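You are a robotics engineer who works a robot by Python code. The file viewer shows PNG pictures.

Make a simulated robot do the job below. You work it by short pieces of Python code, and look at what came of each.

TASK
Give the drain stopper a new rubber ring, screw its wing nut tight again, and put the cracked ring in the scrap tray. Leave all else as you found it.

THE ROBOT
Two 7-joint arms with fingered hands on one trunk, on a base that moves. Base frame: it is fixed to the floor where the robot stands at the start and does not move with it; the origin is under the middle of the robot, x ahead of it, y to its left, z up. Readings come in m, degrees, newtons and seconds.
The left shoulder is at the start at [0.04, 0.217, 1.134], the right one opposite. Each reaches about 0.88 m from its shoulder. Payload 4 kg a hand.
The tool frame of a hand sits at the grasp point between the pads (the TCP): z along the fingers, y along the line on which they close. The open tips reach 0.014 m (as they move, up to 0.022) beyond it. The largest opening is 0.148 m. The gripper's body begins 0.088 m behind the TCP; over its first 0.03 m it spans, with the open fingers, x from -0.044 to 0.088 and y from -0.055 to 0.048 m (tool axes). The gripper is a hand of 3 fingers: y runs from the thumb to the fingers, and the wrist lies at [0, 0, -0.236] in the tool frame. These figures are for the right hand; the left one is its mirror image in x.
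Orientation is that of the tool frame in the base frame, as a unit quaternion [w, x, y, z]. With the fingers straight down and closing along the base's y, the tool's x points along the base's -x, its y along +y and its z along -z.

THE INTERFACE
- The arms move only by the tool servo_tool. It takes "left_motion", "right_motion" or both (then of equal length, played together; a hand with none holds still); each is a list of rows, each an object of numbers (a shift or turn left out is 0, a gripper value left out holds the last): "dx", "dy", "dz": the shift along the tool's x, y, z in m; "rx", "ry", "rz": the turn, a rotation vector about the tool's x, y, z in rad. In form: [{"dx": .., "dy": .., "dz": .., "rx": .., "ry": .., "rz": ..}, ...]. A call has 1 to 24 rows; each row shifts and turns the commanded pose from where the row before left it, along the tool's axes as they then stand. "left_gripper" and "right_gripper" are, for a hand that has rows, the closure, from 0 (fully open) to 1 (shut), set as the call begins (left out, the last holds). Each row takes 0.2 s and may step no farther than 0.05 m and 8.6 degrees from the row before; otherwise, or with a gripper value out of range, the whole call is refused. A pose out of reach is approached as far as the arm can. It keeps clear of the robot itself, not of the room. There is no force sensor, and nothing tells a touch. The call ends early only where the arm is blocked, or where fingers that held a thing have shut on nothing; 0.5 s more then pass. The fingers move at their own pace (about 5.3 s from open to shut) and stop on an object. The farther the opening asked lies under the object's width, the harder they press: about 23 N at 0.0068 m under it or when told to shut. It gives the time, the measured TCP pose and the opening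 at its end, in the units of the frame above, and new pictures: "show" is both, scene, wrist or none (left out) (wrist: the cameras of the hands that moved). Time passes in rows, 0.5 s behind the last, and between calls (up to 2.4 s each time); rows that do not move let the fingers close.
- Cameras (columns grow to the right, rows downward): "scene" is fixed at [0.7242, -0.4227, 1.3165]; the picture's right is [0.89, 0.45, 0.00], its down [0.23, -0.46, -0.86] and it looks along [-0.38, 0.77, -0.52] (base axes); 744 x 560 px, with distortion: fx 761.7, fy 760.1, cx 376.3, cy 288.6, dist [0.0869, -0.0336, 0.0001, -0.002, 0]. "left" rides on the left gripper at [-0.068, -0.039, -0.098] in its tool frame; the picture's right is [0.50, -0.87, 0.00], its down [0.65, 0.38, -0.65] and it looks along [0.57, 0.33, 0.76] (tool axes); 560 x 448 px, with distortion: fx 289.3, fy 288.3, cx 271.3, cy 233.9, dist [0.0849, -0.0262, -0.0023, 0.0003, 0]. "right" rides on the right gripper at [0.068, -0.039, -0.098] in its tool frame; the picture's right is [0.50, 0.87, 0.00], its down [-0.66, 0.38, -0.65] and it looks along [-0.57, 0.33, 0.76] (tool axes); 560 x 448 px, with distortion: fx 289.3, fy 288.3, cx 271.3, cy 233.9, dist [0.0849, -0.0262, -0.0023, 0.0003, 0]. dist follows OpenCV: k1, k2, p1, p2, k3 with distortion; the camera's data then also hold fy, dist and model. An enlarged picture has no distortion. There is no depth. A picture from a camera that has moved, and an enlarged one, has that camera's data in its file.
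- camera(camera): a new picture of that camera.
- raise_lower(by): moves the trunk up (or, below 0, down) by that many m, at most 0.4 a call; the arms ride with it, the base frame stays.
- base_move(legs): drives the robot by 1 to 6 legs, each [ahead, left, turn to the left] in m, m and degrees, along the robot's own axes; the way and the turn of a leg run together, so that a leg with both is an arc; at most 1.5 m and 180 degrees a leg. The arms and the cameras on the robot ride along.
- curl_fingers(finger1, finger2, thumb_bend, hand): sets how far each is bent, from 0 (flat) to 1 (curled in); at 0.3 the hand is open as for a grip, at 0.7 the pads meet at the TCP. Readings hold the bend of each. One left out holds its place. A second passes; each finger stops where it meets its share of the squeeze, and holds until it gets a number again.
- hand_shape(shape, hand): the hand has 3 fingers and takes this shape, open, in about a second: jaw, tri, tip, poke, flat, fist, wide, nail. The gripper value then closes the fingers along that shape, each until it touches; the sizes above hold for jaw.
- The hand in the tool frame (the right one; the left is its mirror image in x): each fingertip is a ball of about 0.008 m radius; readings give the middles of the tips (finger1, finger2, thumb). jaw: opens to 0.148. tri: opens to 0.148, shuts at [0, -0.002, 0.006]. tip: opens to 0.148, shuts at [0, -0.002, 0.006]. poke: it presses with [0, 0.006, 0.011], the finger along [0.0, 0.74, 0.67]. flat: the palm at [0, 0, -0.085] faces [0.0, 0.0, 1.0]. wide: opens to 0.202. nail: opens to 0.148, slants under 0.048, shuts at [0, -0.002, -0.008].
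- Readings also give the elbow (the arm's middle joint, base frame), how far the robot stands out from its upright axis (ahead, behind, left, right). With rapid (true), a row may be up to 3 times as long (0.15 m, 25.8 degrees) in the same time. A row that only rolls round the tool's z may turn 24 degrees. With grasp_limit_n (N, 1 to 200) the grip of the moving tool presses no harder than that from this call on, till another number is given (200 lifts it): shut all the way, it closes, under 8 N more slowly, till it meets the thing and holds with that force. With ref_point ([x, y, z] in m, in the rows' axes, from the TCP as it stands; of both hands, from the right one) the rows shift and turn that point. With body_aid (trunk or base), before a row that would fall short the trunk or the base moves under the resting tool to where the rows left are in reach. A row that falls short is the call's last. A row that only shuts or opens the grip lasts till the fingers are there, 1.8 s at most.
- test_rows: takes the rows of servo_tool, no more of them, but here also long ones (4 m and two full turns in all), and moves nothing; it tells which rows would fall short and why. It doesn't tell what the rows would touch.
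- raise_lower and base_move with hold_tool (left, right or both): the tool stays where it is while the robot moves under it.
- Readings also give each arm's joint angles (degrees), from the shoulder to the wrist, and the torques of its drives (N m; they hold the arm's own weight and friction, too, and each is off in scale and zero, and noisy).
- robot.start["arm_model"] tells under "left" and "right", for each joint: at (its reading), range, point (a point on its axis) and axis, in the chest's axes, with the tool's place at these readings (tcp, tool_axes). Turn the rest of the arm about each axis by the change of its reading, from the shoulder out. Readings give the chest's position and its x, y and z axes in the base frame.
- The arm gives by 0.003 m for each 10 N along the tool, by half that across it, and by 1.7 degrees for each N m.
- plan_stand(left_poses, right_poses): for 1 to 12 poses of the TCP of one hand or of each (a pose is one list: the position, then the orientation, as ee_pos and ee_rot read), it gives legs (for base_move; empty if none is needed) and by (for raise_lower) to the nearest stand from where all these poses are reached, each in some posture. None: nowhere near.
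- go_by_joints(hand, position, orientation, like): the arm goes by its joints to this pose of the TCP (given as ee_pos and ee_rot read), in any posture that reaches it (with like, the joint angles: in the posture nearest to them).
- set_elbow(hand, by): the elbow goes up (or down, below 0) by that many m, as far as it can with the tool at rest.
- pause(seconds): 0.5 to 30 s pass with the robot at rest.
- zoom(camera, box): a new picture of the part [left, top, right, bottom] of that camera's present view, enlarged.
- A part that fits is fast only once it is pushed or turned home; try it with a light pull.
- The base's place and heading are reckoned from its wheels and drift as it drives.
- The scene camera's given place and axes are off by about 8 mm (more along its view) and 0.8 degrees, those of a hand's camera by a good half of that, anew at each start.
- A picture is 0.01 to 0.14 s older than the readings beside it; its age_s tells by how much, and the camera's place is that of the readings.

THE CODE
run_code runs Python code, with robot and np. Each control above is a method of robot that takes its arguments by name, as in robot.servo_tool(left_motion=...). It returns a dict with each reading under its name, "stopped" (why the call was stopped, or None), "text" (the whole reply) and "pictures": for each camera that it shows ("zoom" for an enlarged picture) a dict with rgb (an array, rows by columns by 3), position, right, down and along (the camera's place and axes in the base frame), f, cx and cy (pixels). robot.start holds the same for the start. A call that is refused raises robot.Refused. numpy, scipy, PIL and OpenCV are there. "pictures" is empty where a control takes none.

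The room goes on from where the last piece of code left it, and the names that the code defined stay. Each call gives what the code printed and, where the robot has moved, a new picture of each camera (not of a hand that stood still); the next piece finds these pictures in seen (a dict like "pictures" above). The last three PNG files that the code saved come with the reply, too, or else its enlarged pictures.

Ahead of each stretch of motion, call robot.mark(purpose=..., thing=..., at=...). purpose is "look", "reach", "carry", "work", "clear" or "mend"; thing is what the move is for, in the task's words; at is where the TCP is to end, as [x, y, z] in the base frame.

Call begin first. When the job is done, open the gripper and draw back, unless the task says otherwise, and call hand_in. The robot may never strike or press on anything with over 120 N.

Request:
begin()

```text
The code runs in /workdir/runs/start0.
time_s: 0.0
left_ee_pos: [0.5062, 0.2982, 1.037]
left_ee_rot: [0.0, -0.001, 1.0, 0.0]
left_grip_width: 0.1479
left_shape: jaw
left_bend: [0.3, 0.3, 0.3]
left_fingertips: [[-0.071, 0.0419, 0.0056], [0.0707, 0.0406, 0.0061], [-0.0001, -0.0823, 0.0055]]
left_joint angles: [107.1, 49.1, -90.0, 93.8, -123.3, 127.5, -89.3]
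left_joint torques: [16.04, -3.3, 5.9, -0.54, 0.02, 0.04, 0.09]
left_elbow: [0.2924, 0.4731, 1.2082]
right_ee_pos: [0.437, -0.1146, 1.0419]
right_ee_rot: [-0.001, 0.001, 1.0, 0.0]
right_grip_width: 0.1481
right_shape: jaw
right_bend: [0.3, 0.3, 0.3]
right_fingertips: [[0.0709, 0.0411, 0.0065], [-0.0709, 0.0406, 0.0057], [-0.0002, -0.0817, 0.0065]]
right_joint angles: [103.3, 30.5, -80.0, 108.4, -119.0, 127.4, 125.3]
right_joint torques: [17.9, -1.7, 5.99, -1.34, -0.1, 0.05, 0.05]
right_elbow: [0.361, -0.3787, 1.2141]
trunk travel left (down, up): [-0.305, 0.201]
robot x, y, heading: [-0.0005, 0.0018, 0.1]
stands out: [0.599, 0.276, 0.542, 0.441]
chest position: [0.0056, 0.0012, 1.1336]
chest axes: [[1.0, 0.0, -0.0046], [0.0, 1.0, -0.0007], [0.0046, 0.0007, 1.0]]
at 0 s; pictures: scene, right, left
```

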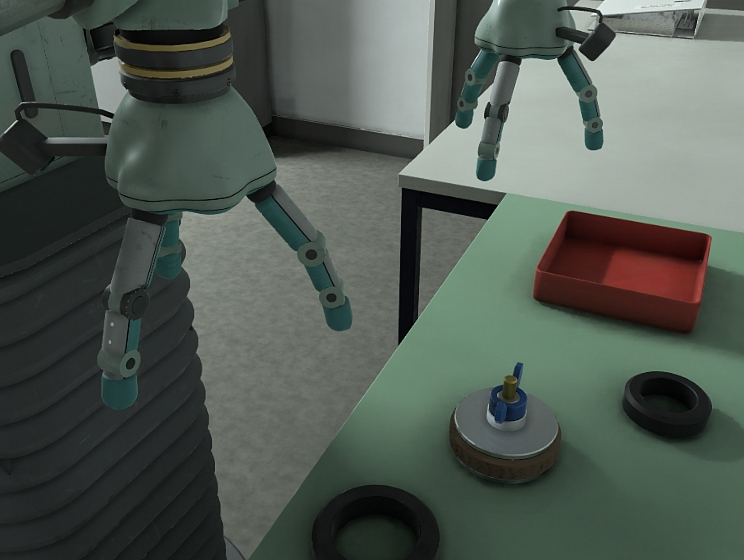

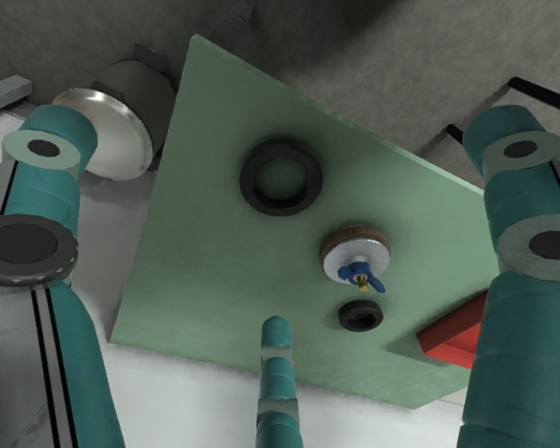

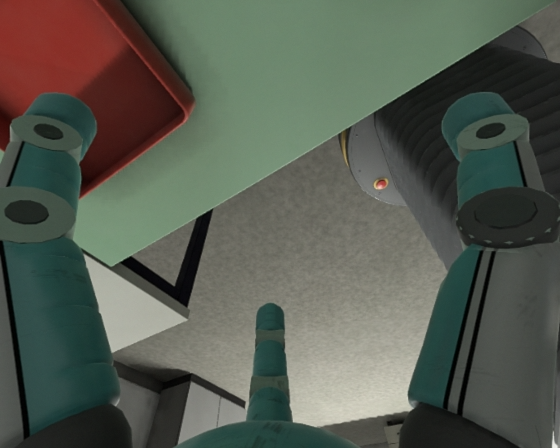

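```python
from PIL import Image
import cv2
print(robot.start.keys())
print(robot.start['arm_model'])
for k,p in robot.start['pictures'].items():
    print(k,{a:b for a,b in p.items() if a!='rgb'})
z1=robot.zoom(camera='scene',box=[430,350,590,500])
z2=robot.zoom(camera='right',box=[305,210,405,310])
z3=robot.zoom(camera='scene',box=[600,350,744,460])
for i,z in enumerate([z1,z2,z3]):
    Image.fromarray(z['pictures']['zoom']['rgb']).save(f'z{i}.png')
    print({a:b for a,b in z['pictures']['zoom'].items() if a!='rgb'}, z['pictures']['zoom']['rgb'].shape)
```

```text
dict_keys(['stopped', 'text', 'time_s', 'left_ee_pos', 'left_ee_rot', 'left_grip_width', 'left_shape', 'left_bend', 'left_fingertips', 'left_joint angles', 'left_joint torques', 'left_elbow', 'right_ee_pos', 'right_ee_rot', 'right_grip_width', 'right_shape', 'right_bend', 'right_fingertips', 'right_joint angles', 'right_joint torques', 'right_elbow', 'trunk travel left (down, up)', 'robot x, y, heading', 'stands out', 'chest position', 'chest axes', 'pictures', 'arm_model'])
{'left': {'at': [107.11, 49.06, -89.99, 93.85, -123.33, 127.52, -89.34], 'range': [[-66.0, 170.0], [-23.0, 147.0], [-147.0, 147.0], [2.0, 144.0], [-164.0, 164.0], [-164.0, 164.0], [-172.0, 172.0]], 'point': [[0.0348, 0.1456, 0.0011], [0.0348, 0.2158, 0.0011], [0.1033, 0.2985, 0.0226], [0.2848, 0.4719, 0.0796], [0.3653, 0.4306, 0.1048], [0.4932, 0.2975, 0.1447], [0.4936, 0.2975, 0.0897]], 'axis': [[0.0, -1.0, -0.0007], [-0.2987, -0.0007, 0.9544], [-0.6254, -0.7552, -0.1963], [0.2989, 0.0005, -0.9543], [-0.6772, 0.7047, -0.2117], [0.0055, 0.8655, 0.5008], [-0.0084, -0.0007, 1.0]], 'slides': [False, False, False, False, False, False, False], 'tcp': [0.4951, 0.2976, -0.0909], 'tool_axes': [[-1.0, -0.0003, -0.0084], [-0.0003, 1.0, 0.0007], [0.0084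, 0.0007, -1.0]]}, 'right': {'at': [103.32, 30.55, -80.03, 108.36, -119.0, 127.4, 125.33], 'range': [[-66.0, 170.0], [-23.0, 147.0], [-147.0, 147.0], [2.0, 144.0], [-164.0, 164.0], [-164.0, 164.0], [-172.0, 172.0]], 'point': [[0.0348, -0.1472, 0.0009], [0.0348, -0.2174, 0.0008], [0.1265, -0.2731, 0.023], [0.3539, -0.3776, 0.0832], [0.3962, -0.2983, 0.1102], [0.4263, -0.116, 0.1495], [0.4267, -0.1159, 0.0945]], 'axis': [[0.0, -1.0, -0.0007], [0.2349, 0.0007, -0.972], [0.8371, -0.5084, 0.202], [-0.3169, -0.1498, 0.9366], [0.1596, 0.965, 0.2083], [-0.4953, 0.7087, -0.5025], [0.0074, 0.0019, -1.0]], 'slides': [False, False, False, False, False, False, False], 'tcp': [0.4281, -0.1155, -0.0861], 'tool_axes': [[-1.0, 0.0026, -0.0074], [0.0026, 1.0, 0.002], [0.0074, 0.0019, -1.0]]}}
scene {'position': array([ 0.7242, -0.4227,  1.3165]), 'right': array([0.8946, 0.4469, 0.    ]), 'down': array([ 0.2305, -0.4615, -0.8567]), 'along': array([-0.3829,  0.7664, -0.5158]), 'f': 761.7, 'cx': 376.3, 'cy': 288.6, 'fy': 760.1, 'dist': array([ 0.0869, -0.0336,  0.0001, -0.002 ,  0.    ]), 'model': 'radial', 'age_s': 0.096}
right {'position': array([ 0.369 , -0.1525,  1.1405]), 'right': array([-0.4982,  0.867 ,  0.0015]), 'down': array([0.6574, 0.3767, 0.6526]), 'along': array([ 0.5653,  0.3261, -0.7576]), 'f': 289.3, 'cx': 271.3, 'cy': 233.9, 'fy': 288.3, 'dist': array([ 0.0849, -0.0262, -0.0023,  0.0003,  0.    ]), 'model': 'radial', 'age_s': 0.09}
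left {'position': array([0.5712, 0.2605, 1.1337]), 'right': array([-0.5001, -0.866 ,  0.0033]), 'down': array([-0.6538,  0.3801,  0.6542]), 'along': array([-0.5678,  0.3251, -0.7563]), 'f': 289.3, 'cx': 271.3, 'cy': 233.9, 'fy': 288.3, 'dist': array([ 0.0849, -0.0262, -0.0023,  0.0003,  0.    ]), 'model': 'radial', 'age_s': 0.086}
{'position': array([ 0.7242, -0.4227,  1.3165]), 'right': array([0.8946, 0.4469, 0.    ]), 'down': array([ 0.2305, -0.4615, -0.8567]), 'along': array([-0.3829,  0.7664, -0.5158]), 'f': 2880.7, 'cx': -131.2, 'cy': -231.5, 'age_s': 0.096} (564, 744, 3)
{'position': array([ 0.369 , -0.1525,  1.1405]), 'right': array([-0.4982,  0.867 ,  0.0015]), 'down': array([0.6574, 0.3767, 0.6526]), 'along': array([ 0.5653,  0.3261, -0.7576]), 'f': 1290.3, 'cx': -88.0, 'cy': 106.5, 'age_s': 0.09} (445, 560, 3)
{'position': array([ 0.7242, -0.4227,  1.3165]), 'right': array([0.8946, 0.4469, 0.    ]), 'down': array([ 0.2305, -0.4615, -0.8567]), 'along': array([-0.3829,  0.7664, -0.5158]), 'f': 3925.6, 'cx': -1132.5, 'cy': -312.1, 'age_s': 0.096} (564, 744, 3)
at 0 s; pictures: z0.png, z1.png, z2.png
```

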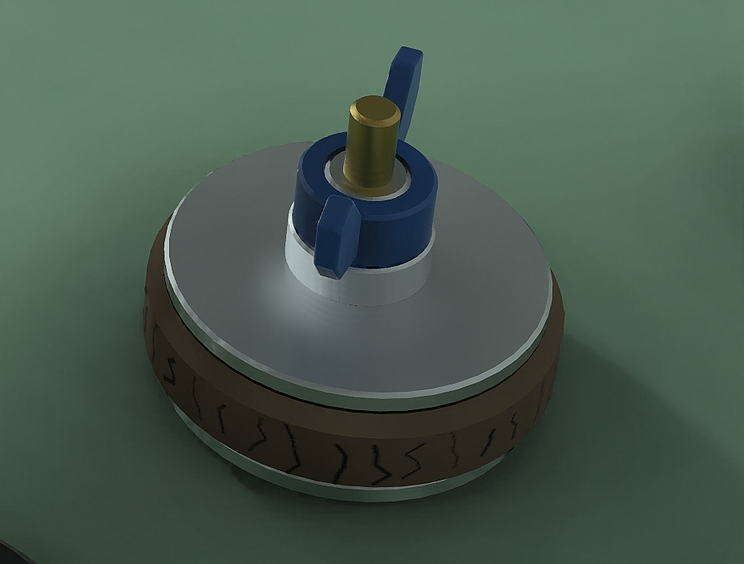

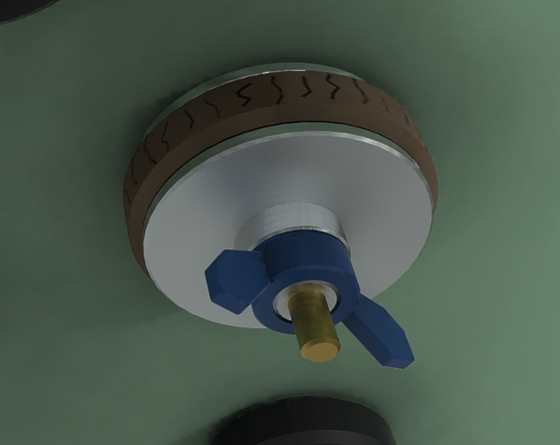

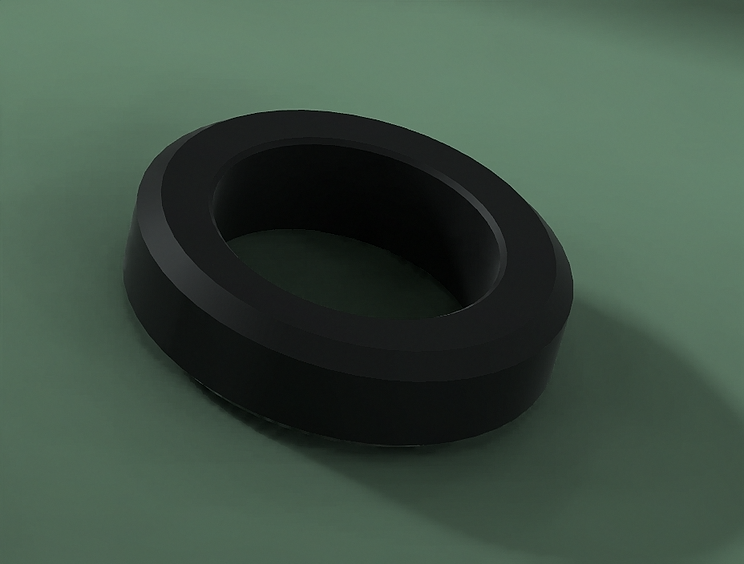

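```python
from scipy.spatial.transform import Rotation as Rot
from scipy.optimize import least_squares
np.set_printoptions(precision=4,suppress=True,linewidth=150)
def K(p): return np.array([[p['f'],0,p['cx']],[0,p.get('fy',p['f']),p['cy']],[0,0,1.]])
def Rc(p):
    M=np.array([p['right'],p['down'],p['along']]); U,_,V=np.linalg.svd(M); return U@V
def ray(p,u,v):
    if p.get('dist') is not None:
        x=cv2.undistortPoints(np.array([[[u,v]]],float),K(p),np.array(p['dist'],float))[0,0]
    else: x=[(u-p['cx'])/p['f'],(v-p['cy'])/p.get('fy',p['f'])]
    d=Rc(p).T@np.array([x[0],x[1],1]); return np.array(p['position']),d/np.linalg.norm(d)
def proj(p,X):
    X=np.atleast_2d(np.array(X,float)); c=(X-np.array(p['position']))@Rc(p).T
    d=np.array(p['dist'],float) if p.get('dist') is not None else np.zeros(5)
    return cv2.projectPoints(c,np.zeros(3),np.zeros(3),K(p),d)[0][:,0]
def onz(p,u,v,z):
    o,d=ray(p,u,v); return o+d*(z-o[2])/d[2]
def tri(*rs):
    A=np.zeros((3,3));b=np.zeros(3)
    for o,d in rs:
        M=np.eye(3)-np.outer(d,d);A+=M;b+=M@o
    X=np.linalg.solve(A,b)
    return X,[np.linalg.norm(np.cross(X-o,d)) for o,d in rs]
def zoom(cam,box,name=None):
    p=robot.zoom(camera=cam,box=[int(b) for b in box])['pictures']['zoom']
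    if name: Image.fromarray(p['rgb']).save(name)
    return p
Z1=z1['pictures']['zoom'];Z2=z2['pictures']['zoom'];Z3=z3['pictures']['zoom']
S0=robot.start['pictures']['scene'];R0=robot.start['pictures']['right'];L0=robot.start['pictures']['left']
print('bolt top',tri(ray(Z1,374,108),ray(Z2,320,351)))
print('wing far',tri(ray(Z1,410,50),ray(Z2,400,360)))
print('wing near',tri(ray(Z1,333,215),ray(Z2,228,292)))
Z4=zoom('scene',[300,470,450,560],'a.png')
Z5=zoom('right',[230,130,335,225],'b.png')
Z6=zoom('right',[315,275,410,350],'c.png')
```

```text
bolt top (array([0.5859, 0.123 , 0.8859]), [np.float64(0.0038173129811647673), np.float64(0.0038173129811648753)])
wing far (array([0.5841, 0.1592, 0.8774]), [np.float64(0.004698511135304473), np.float64(0.004698511135304375)])
wing near (array([0.5868, 0.0899, 0.8765]), [np.float64(0.005008127906929514), np.float64(0.005008127906929653)])
at 0 s; pictures: a.png, b.png, c.png
```

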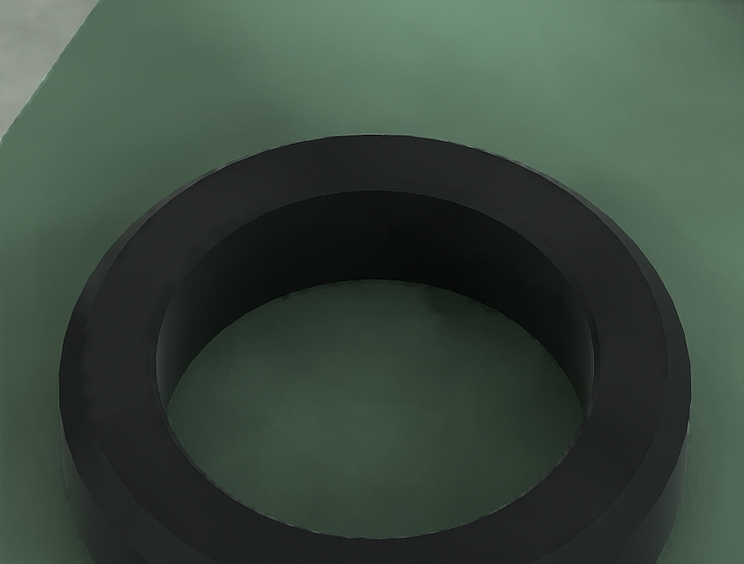

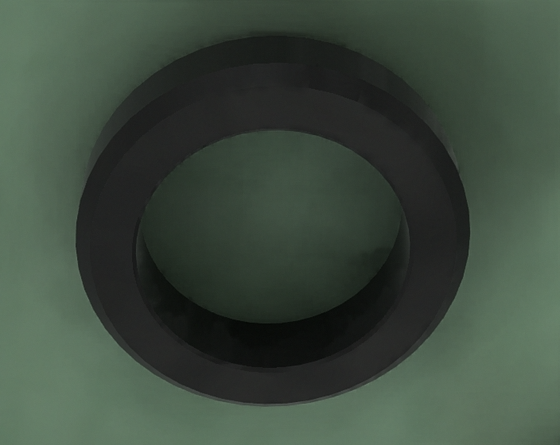

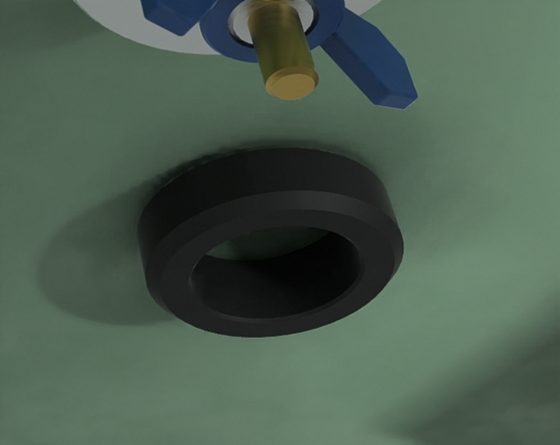

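```python
def enh(p,g=0.6):
    return (255*(p['rgb']/255.)**g).astype(np.uint8)
Za=zoom('scene',[440,420,570,500]);Image.fromarray(enh(Za)).resize((1488,1128),Image.LANCZOS).save('a.png')
Zb=zoom('scene',[460,355,560,440]);Image.fromarray(enh(Zb)).resize((1488,1128),Image.LANCZOS).save('b.png')
Zc=zoom('right',[312,218,398,300]);Image.fromarray(enh(Zc)).resize((1120,890),Image.LANCZOS).save('c.png')
print(Za['rgb'].shape,Zb['rgb'].shape,Zc['rgb'].shape)
```

```text
(564, 744, 3) (564, 744, 3) (445, 560, 3)
at 0 s; pictures: a.png, b.png, c.png
```

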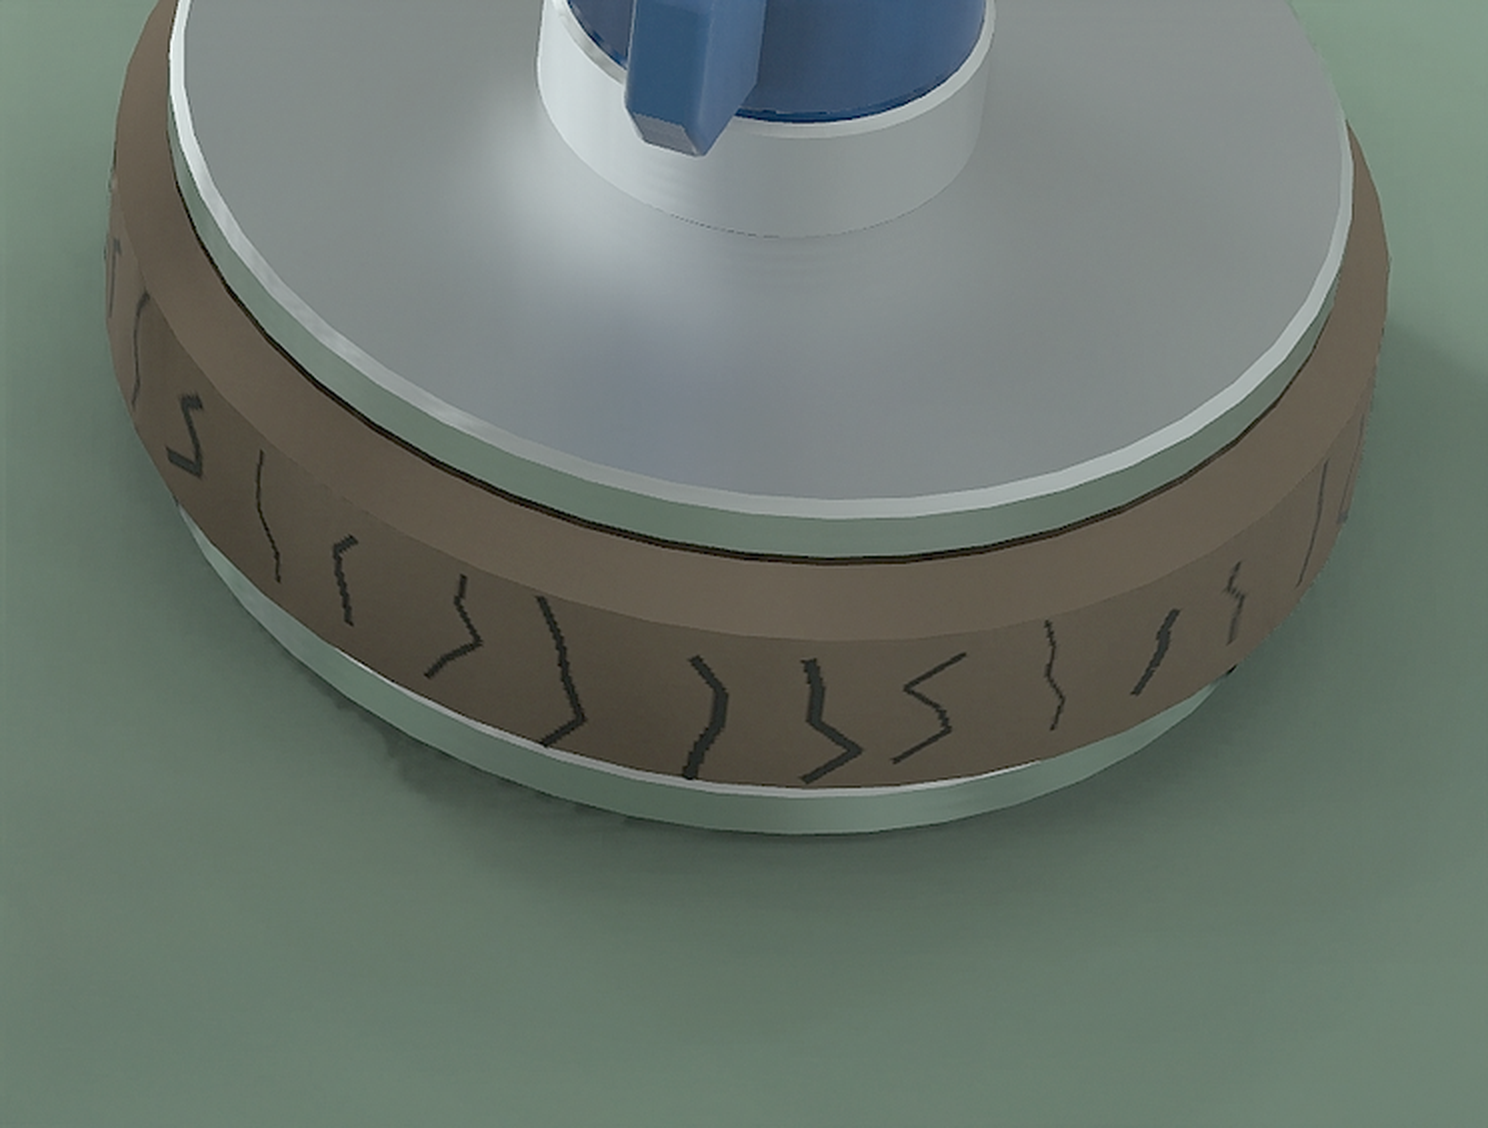

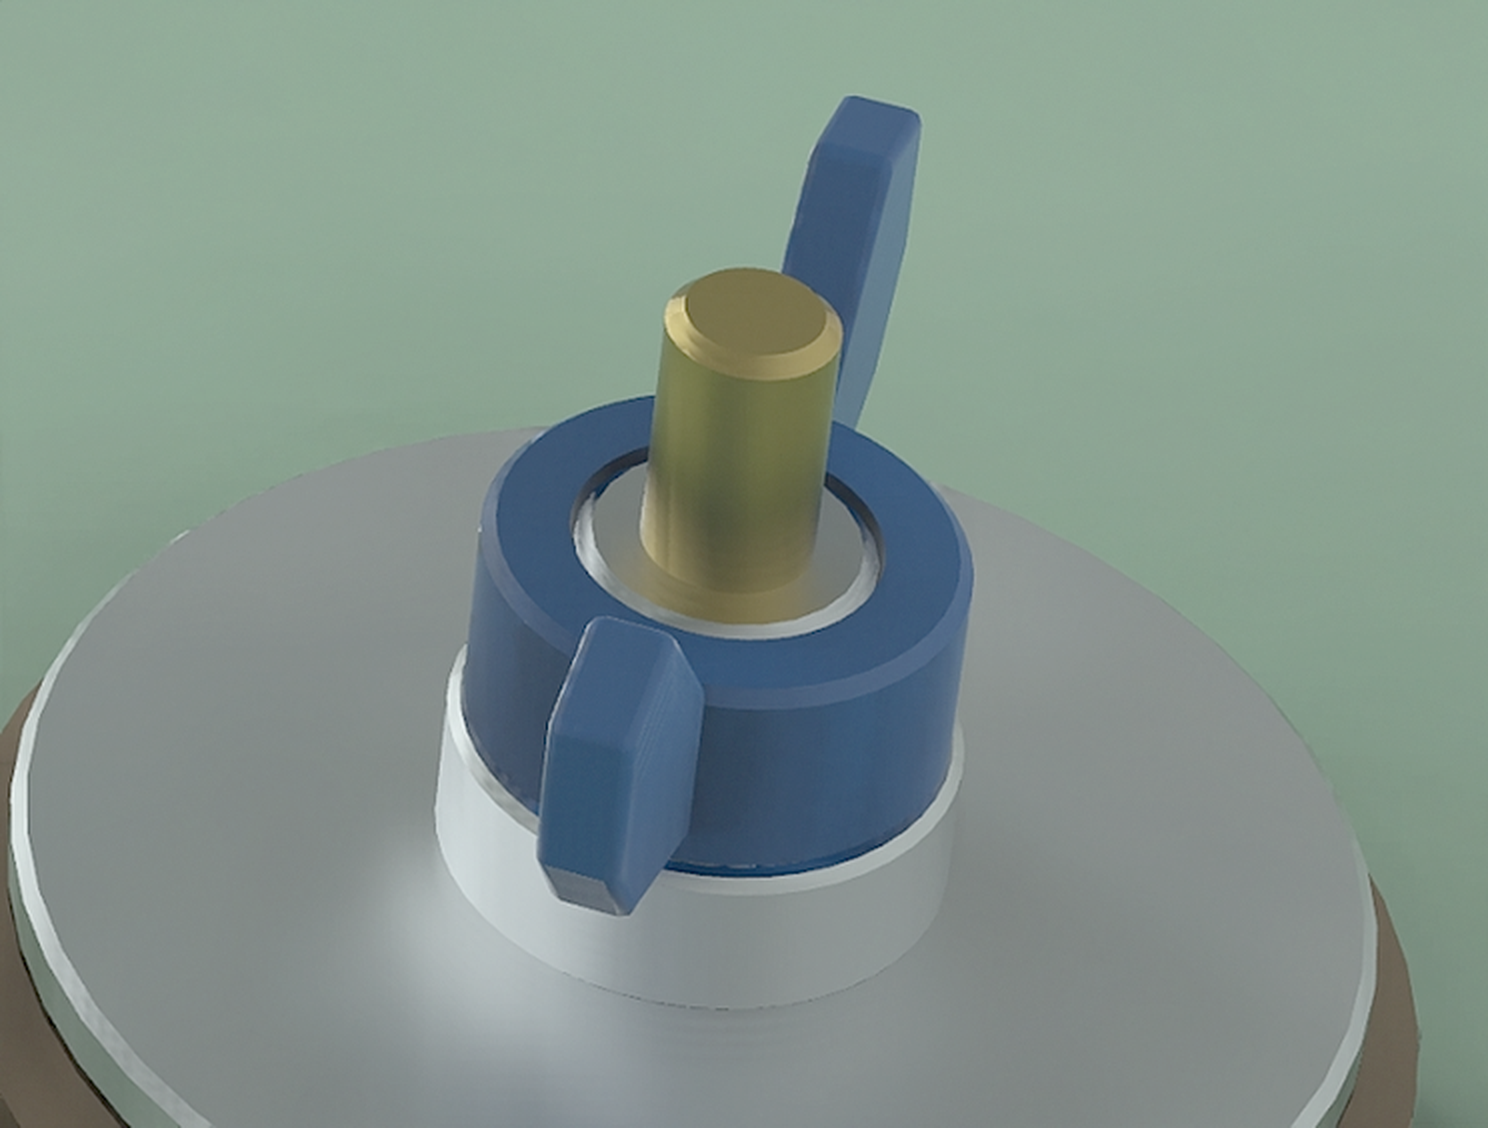

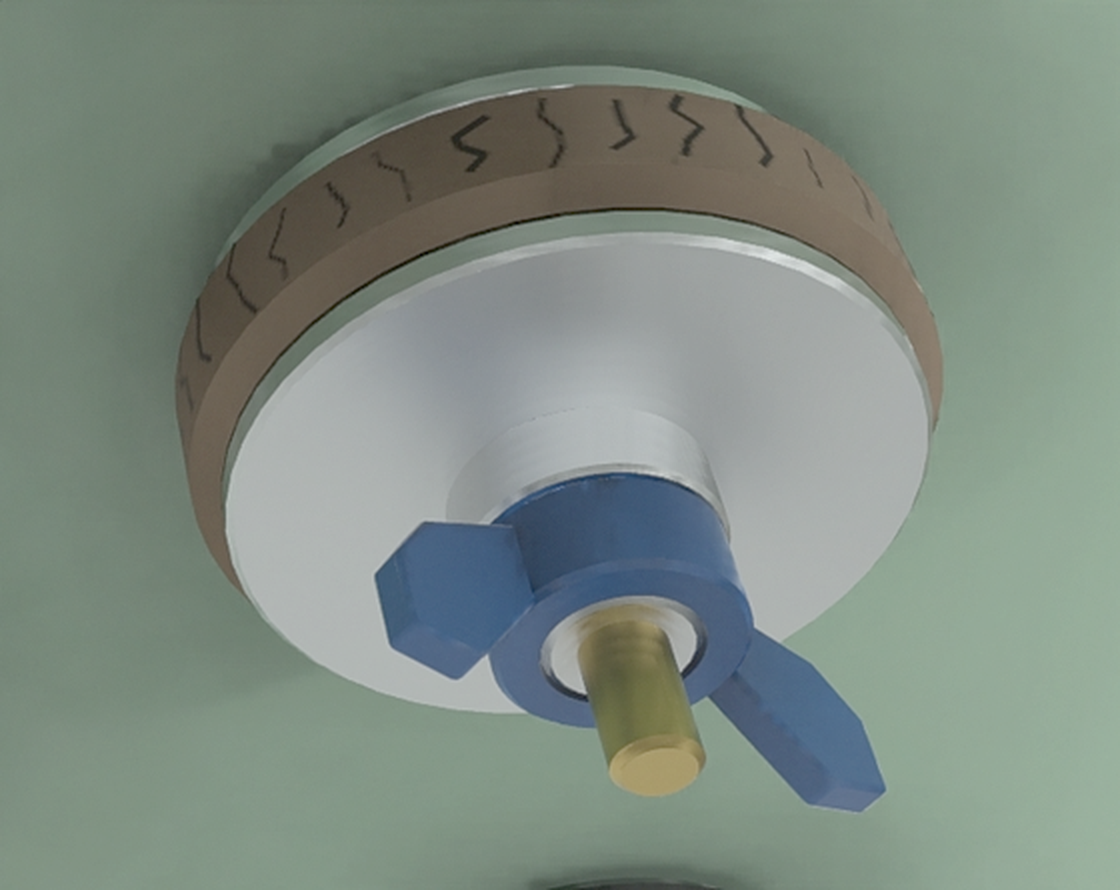

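```python
def q2R(q): return Rot.from_quat([q[1],q[2],q[3],q[0]]).as_matrix()
def R2q(R):
    x,y,z,w=Rot.from_matrix(R).as_quat(); return [w,x,y,z]
def pose(r,h): return np.array(r[h+'_ee_pos'],float),q2R(r[h+'_ee_rot'])
def tips(r,h):
    p,R=pose(r,h); return p+np.array(r[h+'_fingertips'])@R.T
st=robot.start
ims=[];TZ=[]
for h in ['right','left']:
    for T in tips(st,h):
        u,v=proj(S0,T)[0]
        p=zoom('scene',[u-40,v-40,u+40,v+40]);TZ.append((T,p))
        im=enh(p).copy();c=proj(p,T)[0];r=0.008*p['f']/((T-p['position'])@p['along'])
        cv2.circle(im,(int(c[0]),int(c[1])),int(r),(255,0,0),1);print(h,T,c,r)
        ims.append(im)
Image.fromarray(np.vstack([np.hstack(ims[:3]),np.hstack(ims[3:])])).save('a.png')
im=R0['rgb'].copy();im2=L0['rgb'].copy()
for I,P,h in [(im,R0,'right'),(im2,L0,'left')]:
    for T in tips(st,h):
        c=proj(P,T)[0];r=0.008*P['f']/((T-P['position'])@P['along']);cv2.circle(I,(int(c[0]),int(c[1])),int(r),(255,0,0),1);print(c,r)
Image.fromarray(np.hstack([im,im2])).resize((2240,896)).save('b.png')
```

```text
right [ 0.3662 -0.0734  1.0355] [375.7162 284.8861] 78.57916871194864
right [ 0.508  -0.0741  1.0361] [373.0495 282.8782] 86.89528072961288
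right [ 0.437  -0.1963  1.0354] [372.066  287.9164] 101.13145348453571
left [0.5771 0.3402 1.0314] [372.8991 287.9498] 54.75707925988031
left [0.4354 0.3387 1.0309] [376.8235 284.693 ] 51.447130838007304
left [0.5065 0.2159 1.0315] [374.6002 288.665 ] 59.830185150751
[474.8119 115.8355] 22.312972896810095
[269.001  317.2349] 12.630622057954012
[ 61.6722 116.3526] 22.297923722415664
[ 51.9695 111.0917] 23.159181044562093
[271.1255 316.2285] 12.839698089408946
[486.5259 107.5495] 23.2483201274879
at 0 s; pictures: none, as the robot has not moved
```

View /workdir/runs/start0/a.png

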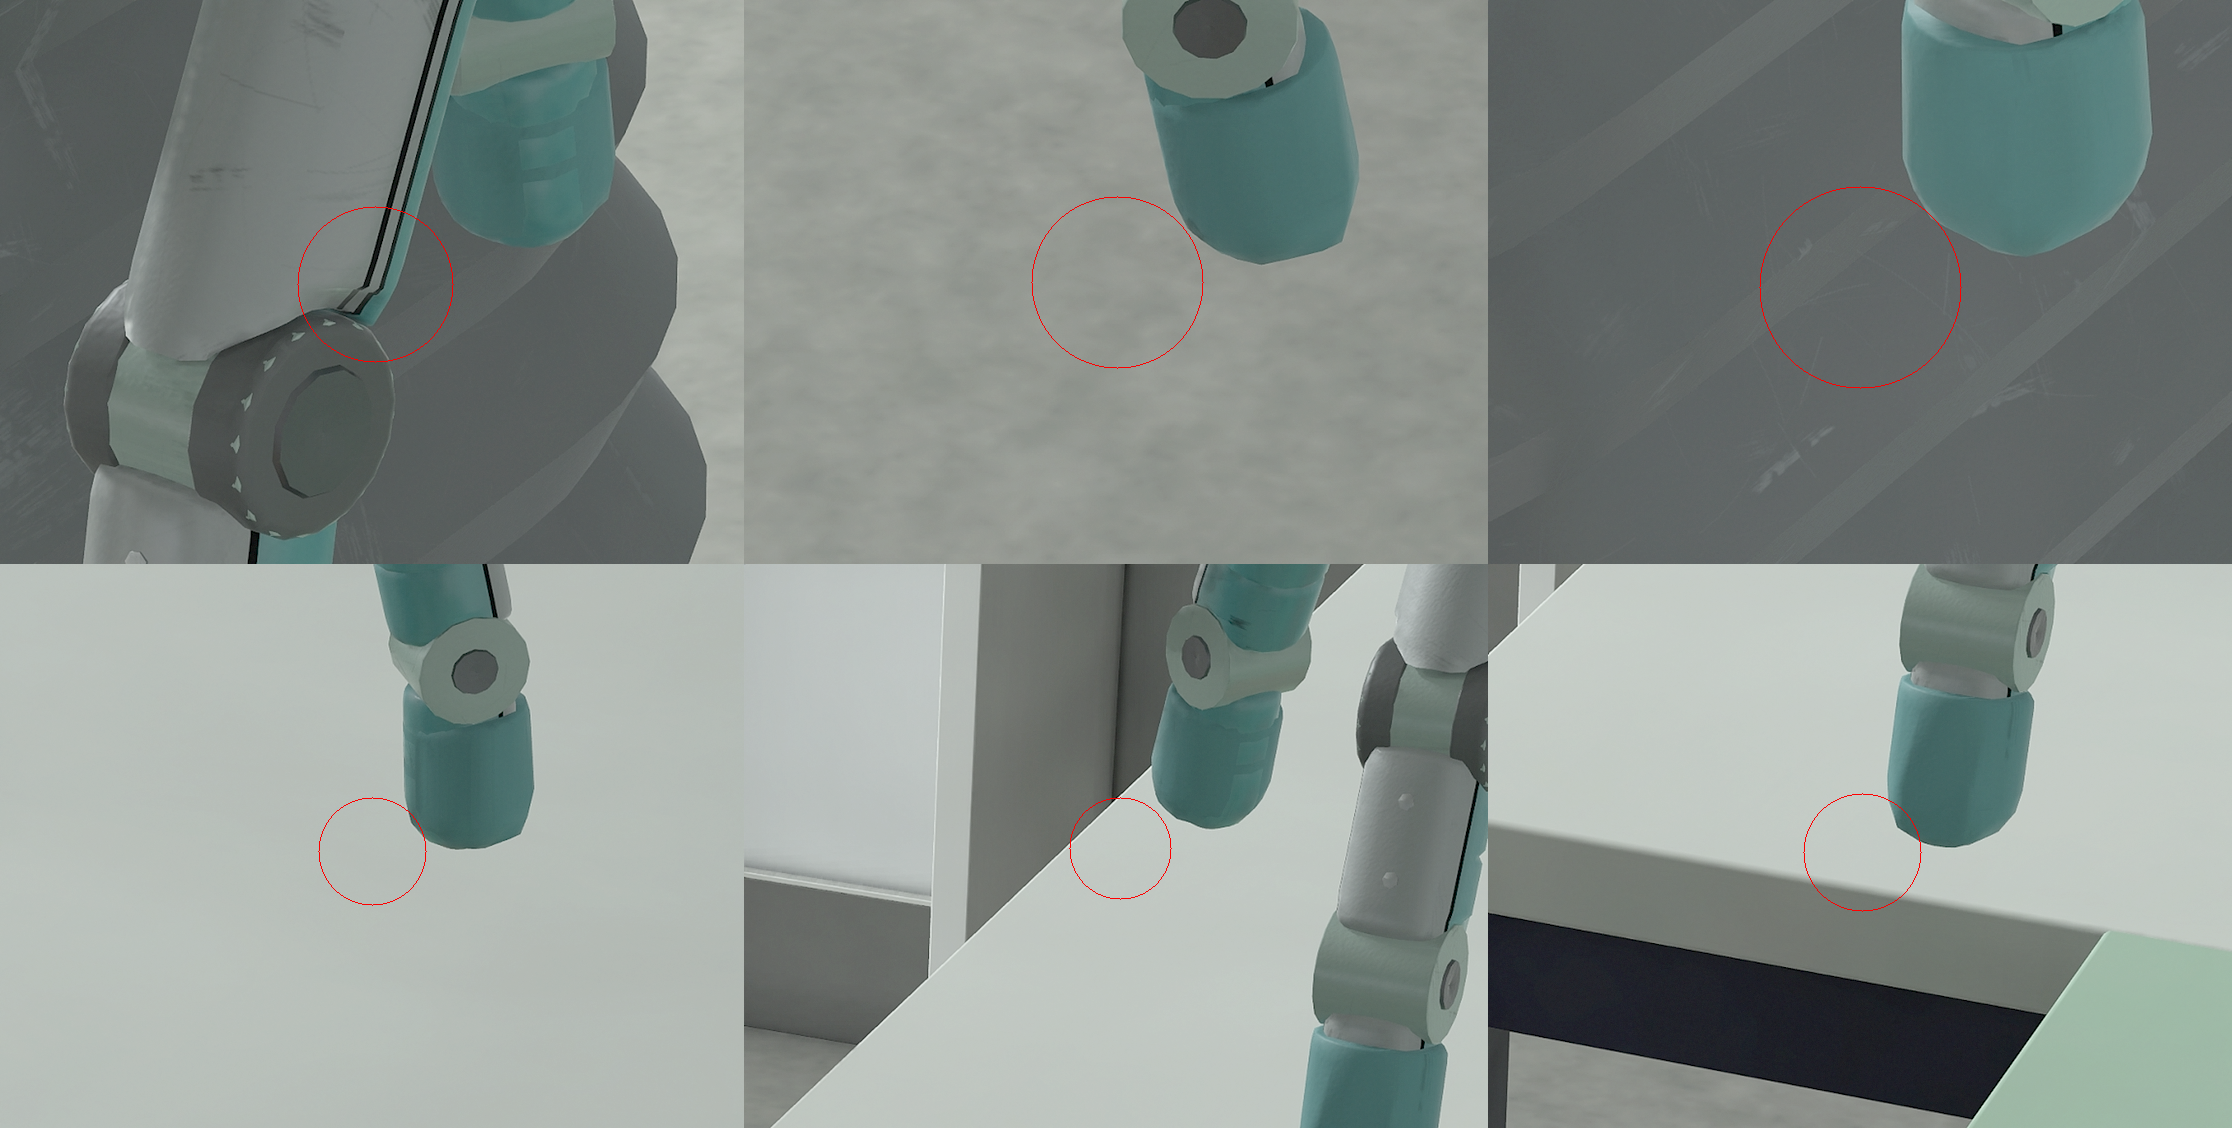

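View /workdir/runs/start0/b.png

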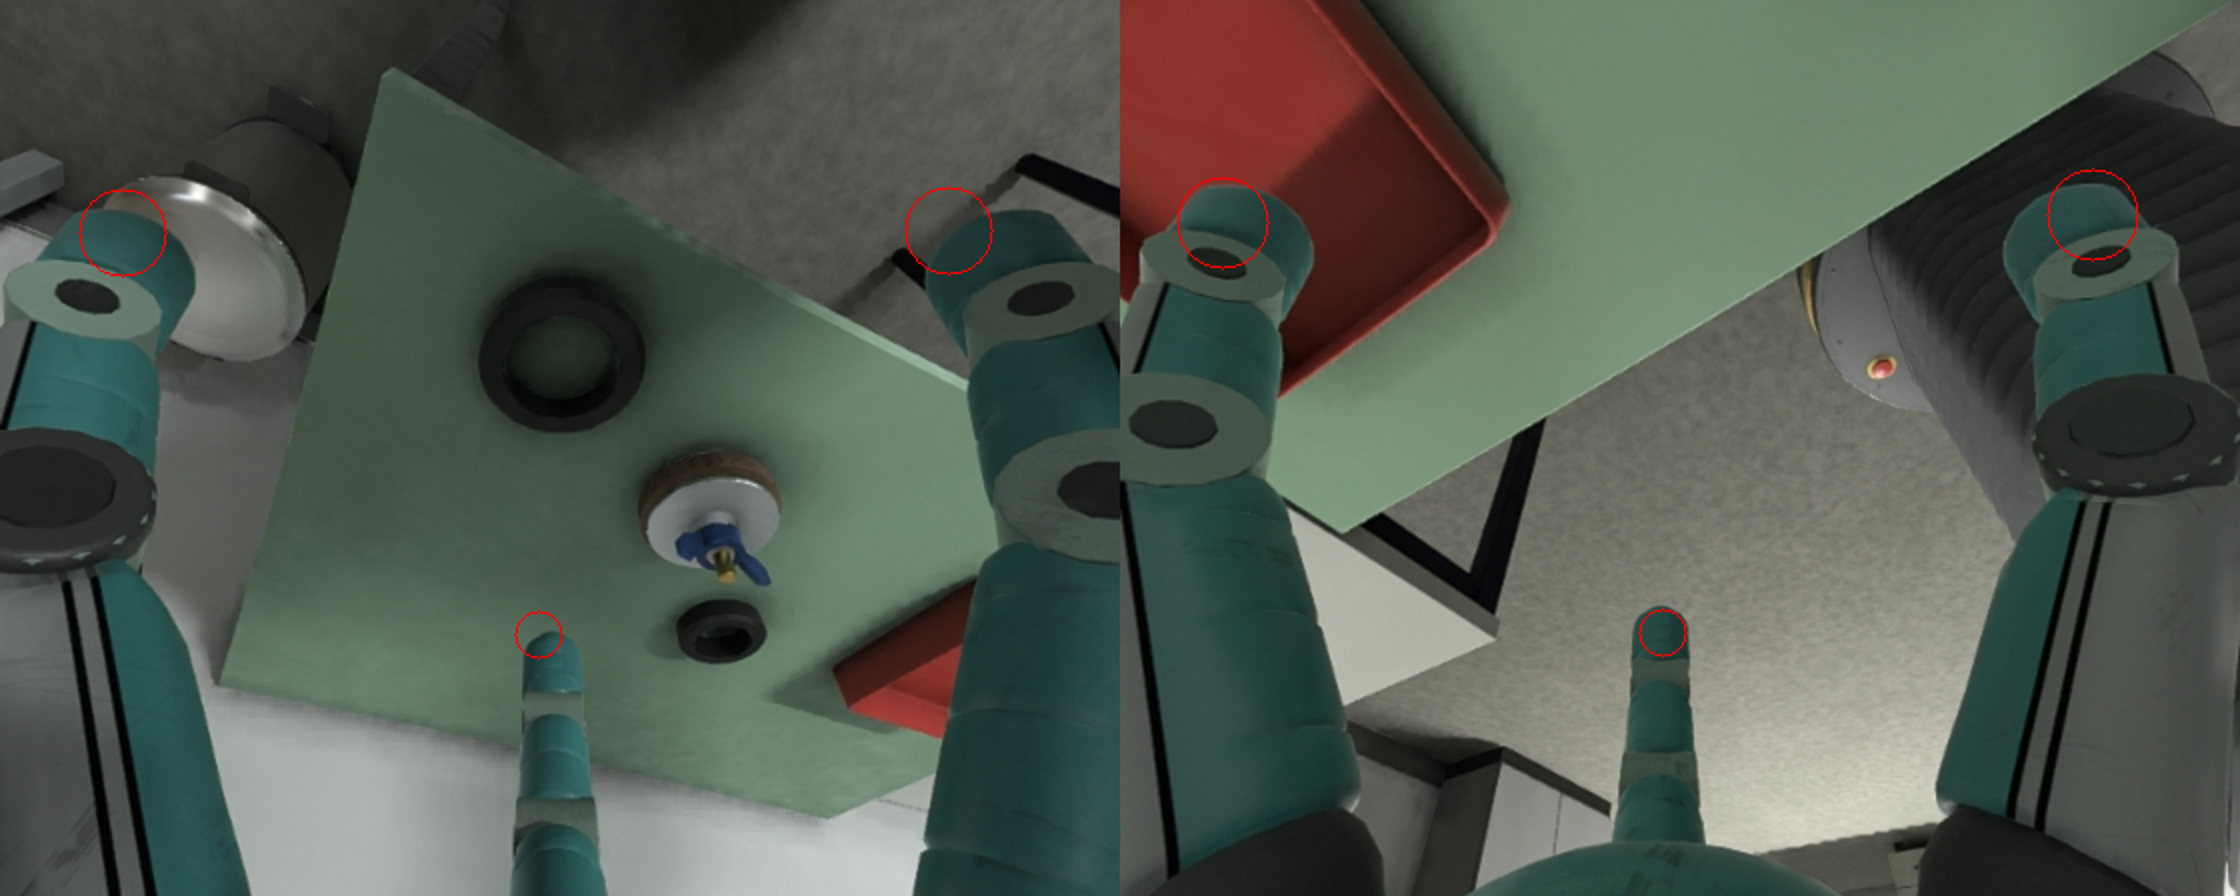

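```python
def tile(ps,n,name,g=0.6,grid=True):
    ims=[]
    for p in ps:
        im=enh(p,g).copy()
        if grid:
            for x in range(0,im.shape[1],100): cv2.line(im,(x,0),(x,8),(255,255,0),1); cv2.putText(im,str(x),(x+2,20),0,0.4,(255,255,0),1)
            for y in range(100,im.shape[0],100): cv2.line(im,(0,y),(8,y),(255,255,0),1); cv2.putText(im,str(y),(10,y+4),0,0.4,(255,255,0),1)
        ims.append(im)
    H=max(i.shape[0] for i in ims);W=max(i.shape[1] for i in ims)
    out=np.zeros((H*((len(ims)+n-1)//n),W*n,3),np.uint8)
    for k,i in enumerate(ims): out[(k//n)*H:(k//n)*H+i.shape[0],(k%n)*W:(k%n)*W+i.shape[1]]=i
    Image.fromarray(out).save(name)
def zc(cam,u,v,s): return zoom(cam,[u-s,v-s*0.75,u+s,v+s*0.75])
caps=[('right',44,148),('right',520,149),('left',48,131),('left',490,130),('left',26,212),('scene',331,297),('scene',311,254),('scene',129,362),('scene',594,128),('scene',589,93),('scene',460,106),('scene',496,151),('scene',470,78)]
CP=[];CO=[]
for cam,u,v in caps:
    P0={'right':R0,'left':L0,'scene':S0}[cam]
    W=P0['rgb'].shape[1]
    s=50 if cam!='scene' else 62
    uu=min(max(u,s),W-s)
    p=zc(cam,uu,v,s)
    o,d=ray(P0,u,v);c=proj(p,o+d)[0]
    g=cv2.GaussianBlur(p['rgb'],(0,0),1.0).astype(float)
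    # grey cap vs greenish disc
    ref=np.median(g[int(c[1])-4:int(c[1])+5,int(c[0])-4:int(c[0])+5].reshape(-1,3),0)
    m=(g[...,1]<ref[1]+16).astype(np.uint8)
    m=cv2.morphologyEx(m,cv2.MORPH_OPEN,np.ones((5,5),np.uint8))
    n,lab,stt,cen=cv2.connectedComponentsWithStats(m)
    l=lab[int(c[1]),int(c[0])];cc=cen[l]
    print(cam,u,v,c,cc,stt[l])
    q=dict(p);q['rgb']=p['rgb'].copy()
    cs,_=cv2.findContours((lab==l).astype(np.uint8),cv2.RETR_EXTERNAL,cv2.CHAIN_APPROX_NONE);cv2.drawContours(q['rgb'],cs,-1,(255,0,0),1)
    CP.append(q);CO.append((cam,p,cc))
tile(CP,4,'a.png')
```

```text
right 44 148 [243.4333 227.1301] [242.172  228.4517] [  155   180   174    98 12852]
right 520 149 [338.1097 227.8864] [339.7311 228.8013] [  249   179   184   100 13759]
left 48 131 [265.6667 226.382 ] [268.2164 230.1358] [  187   186   162    89 10639]
left 490 130 [283.4344 225.829 ] [286.3365 229.7479] [  206   186   163    89 10603]
left 26 212 [143.4589 228.6824] [146.6719 230.5355] [   25   160   245   142 27224]
scene 331 297 [371.2736 285.1713] [373.4422 288.7866] [ 343  263   62   53 2648]
scene 311 254 [371.0762 285.1287] [372.3556 288.3028] [ 337  258   71   62 3487]
scene 129 362 [369.5203 284.5605] [377.9254 293.2657] [ 351  259   55   69 2815]
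scene 594 128 [373.2325 284.7633] [378.0344 266.0152] [ 358  247   41   39 1249]
scene 589 93 [373.0627 284.3779] [370.6884 289.62  ] [ 349  268   44   44 1521]
scene 460 106 [371.7567 283.8253] [327.3935 194.1756] [  205     0   295   468 71956]
scene 496 151 [372.554  284.2926] [378.6846 282.1577] [370 261  18  43 558]
scene 470 78 [371.6403 283.8473] [370.7473 279.5777] [357 259  28  42 914]
at 0 s; pictures: none, as the robot has not moved
```

View /workdir/runs/start0/a.png

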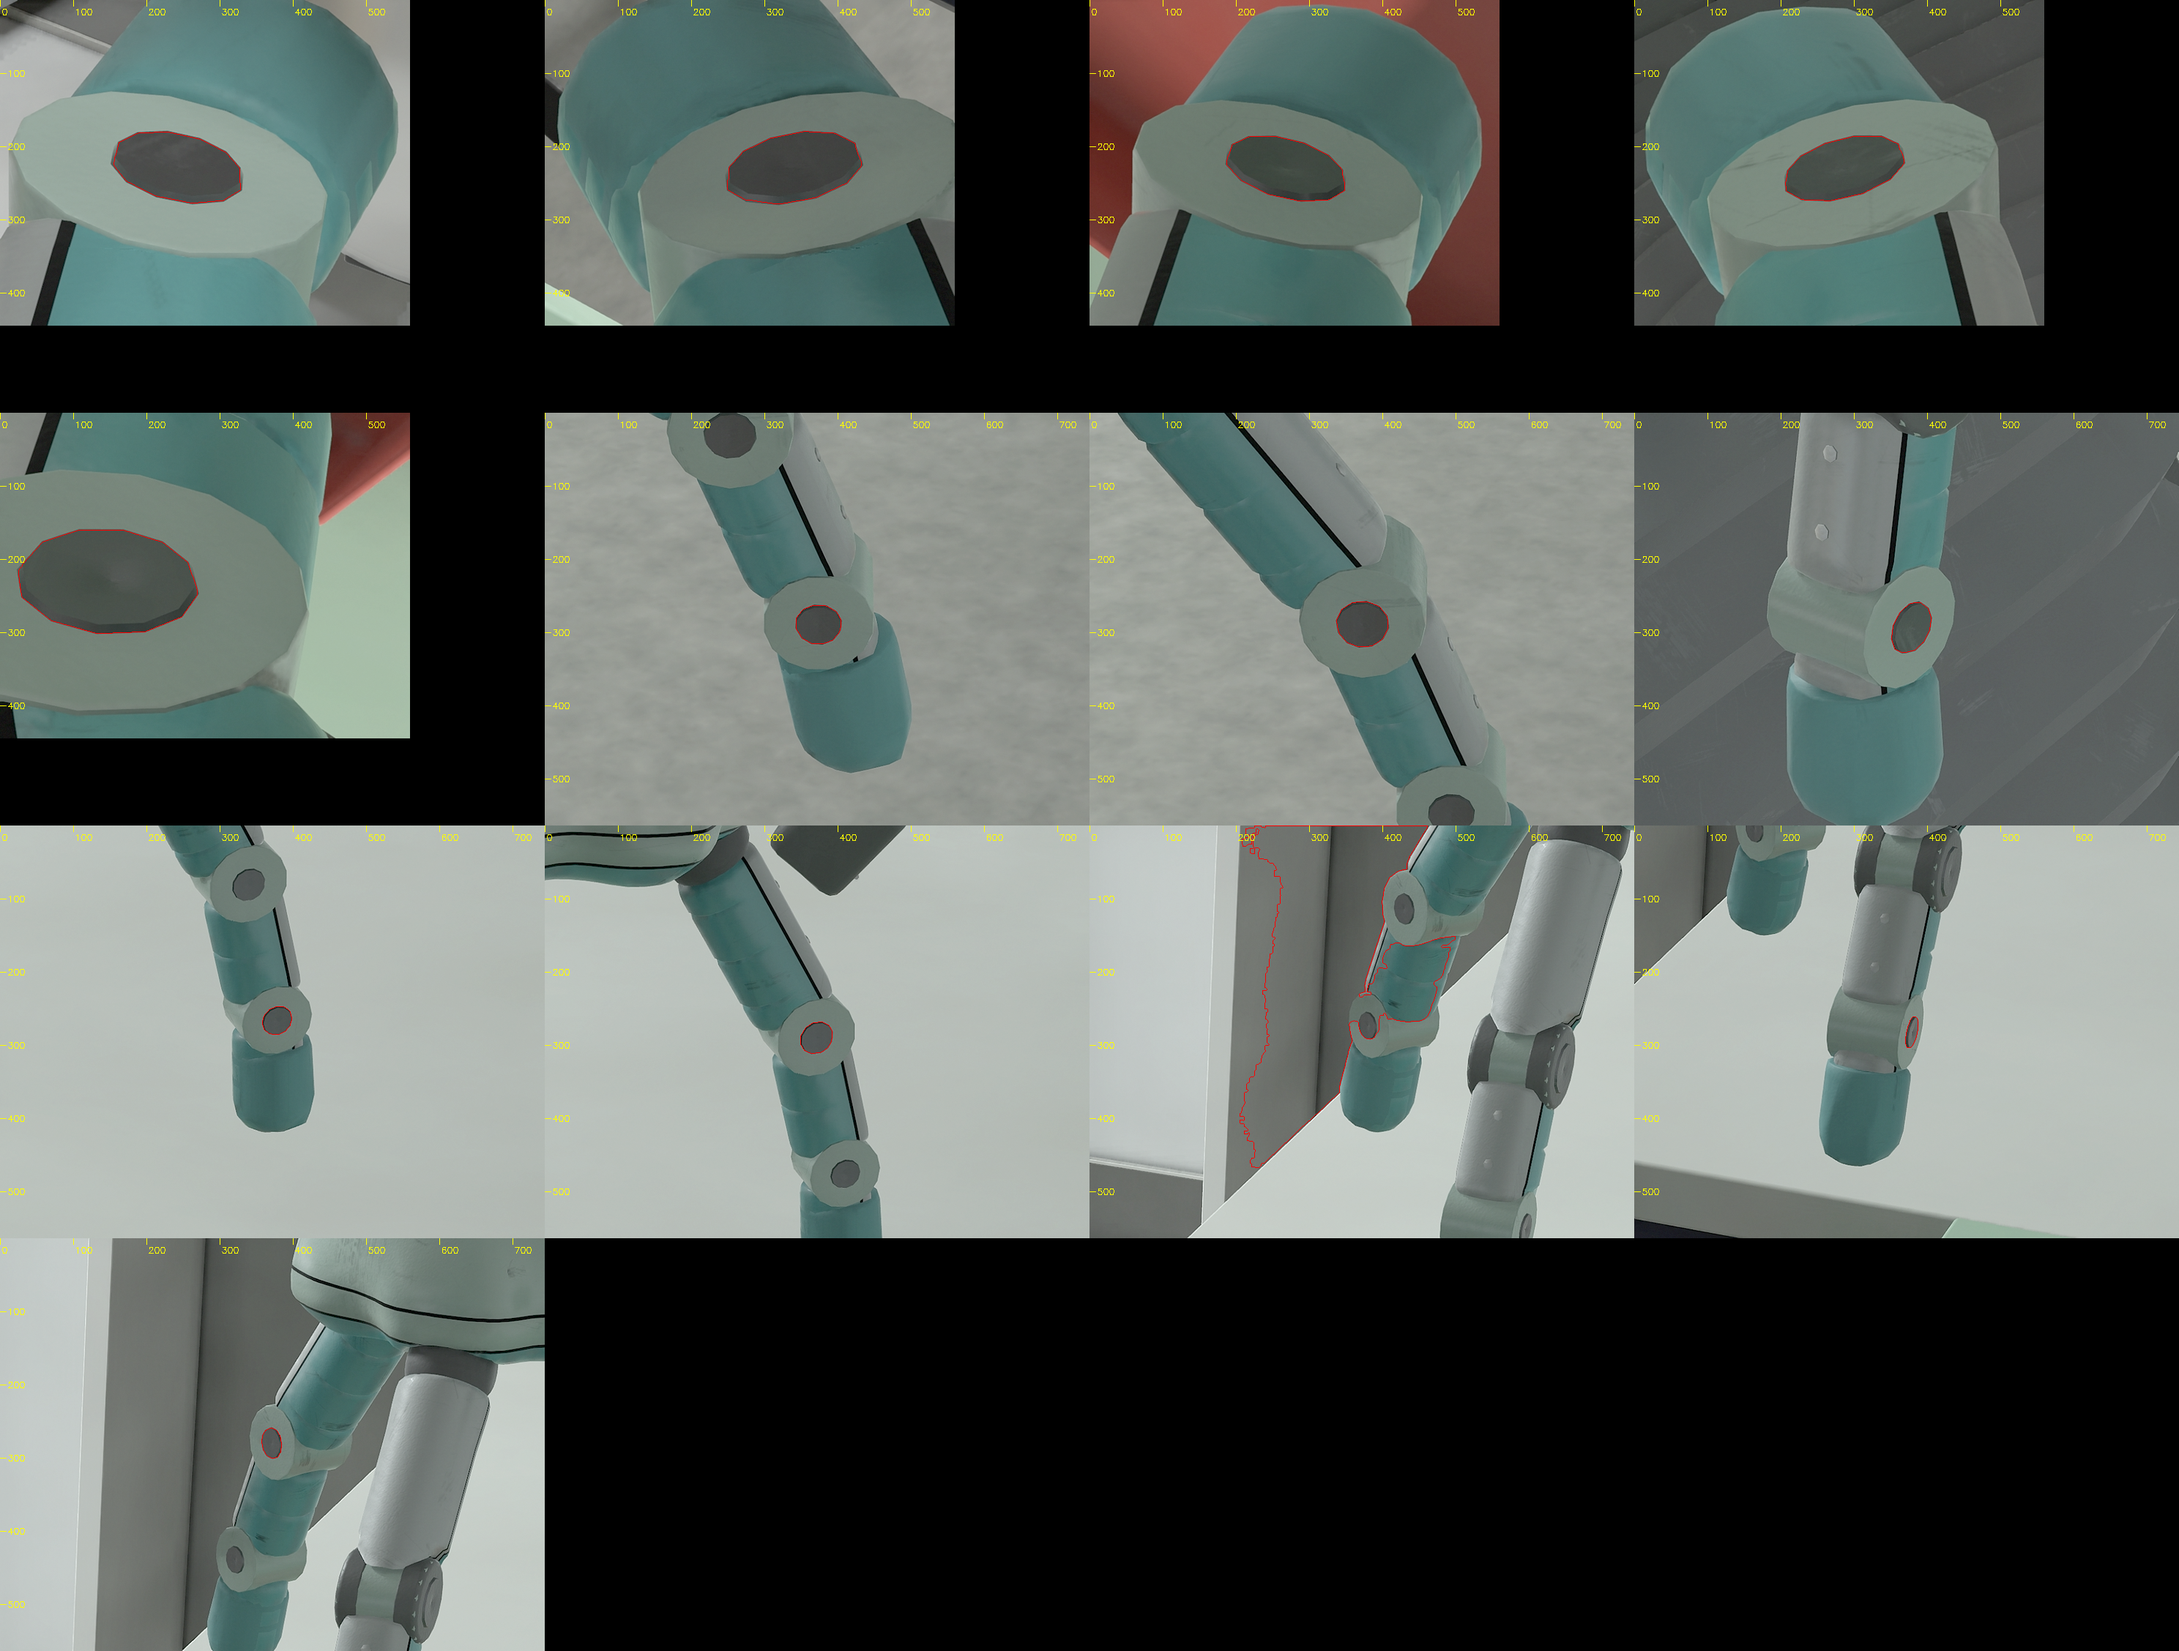

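```python
F=[zc('scene',507,193,62),zc('left',114,265,46),zc('scene',399,176,62),zc('left',188,313,46),zc('scene',540,280,62),zc('left',185,105,46),zc('right',277,335,46),zc('left',270,322,46),zc('right',430,345,46),zc('scene',682,310,62)]
tile(F[:6],3,'a.png');tile(F[6:],2,'b.png')
```

```text
at 0 s; pictures: b.png
```

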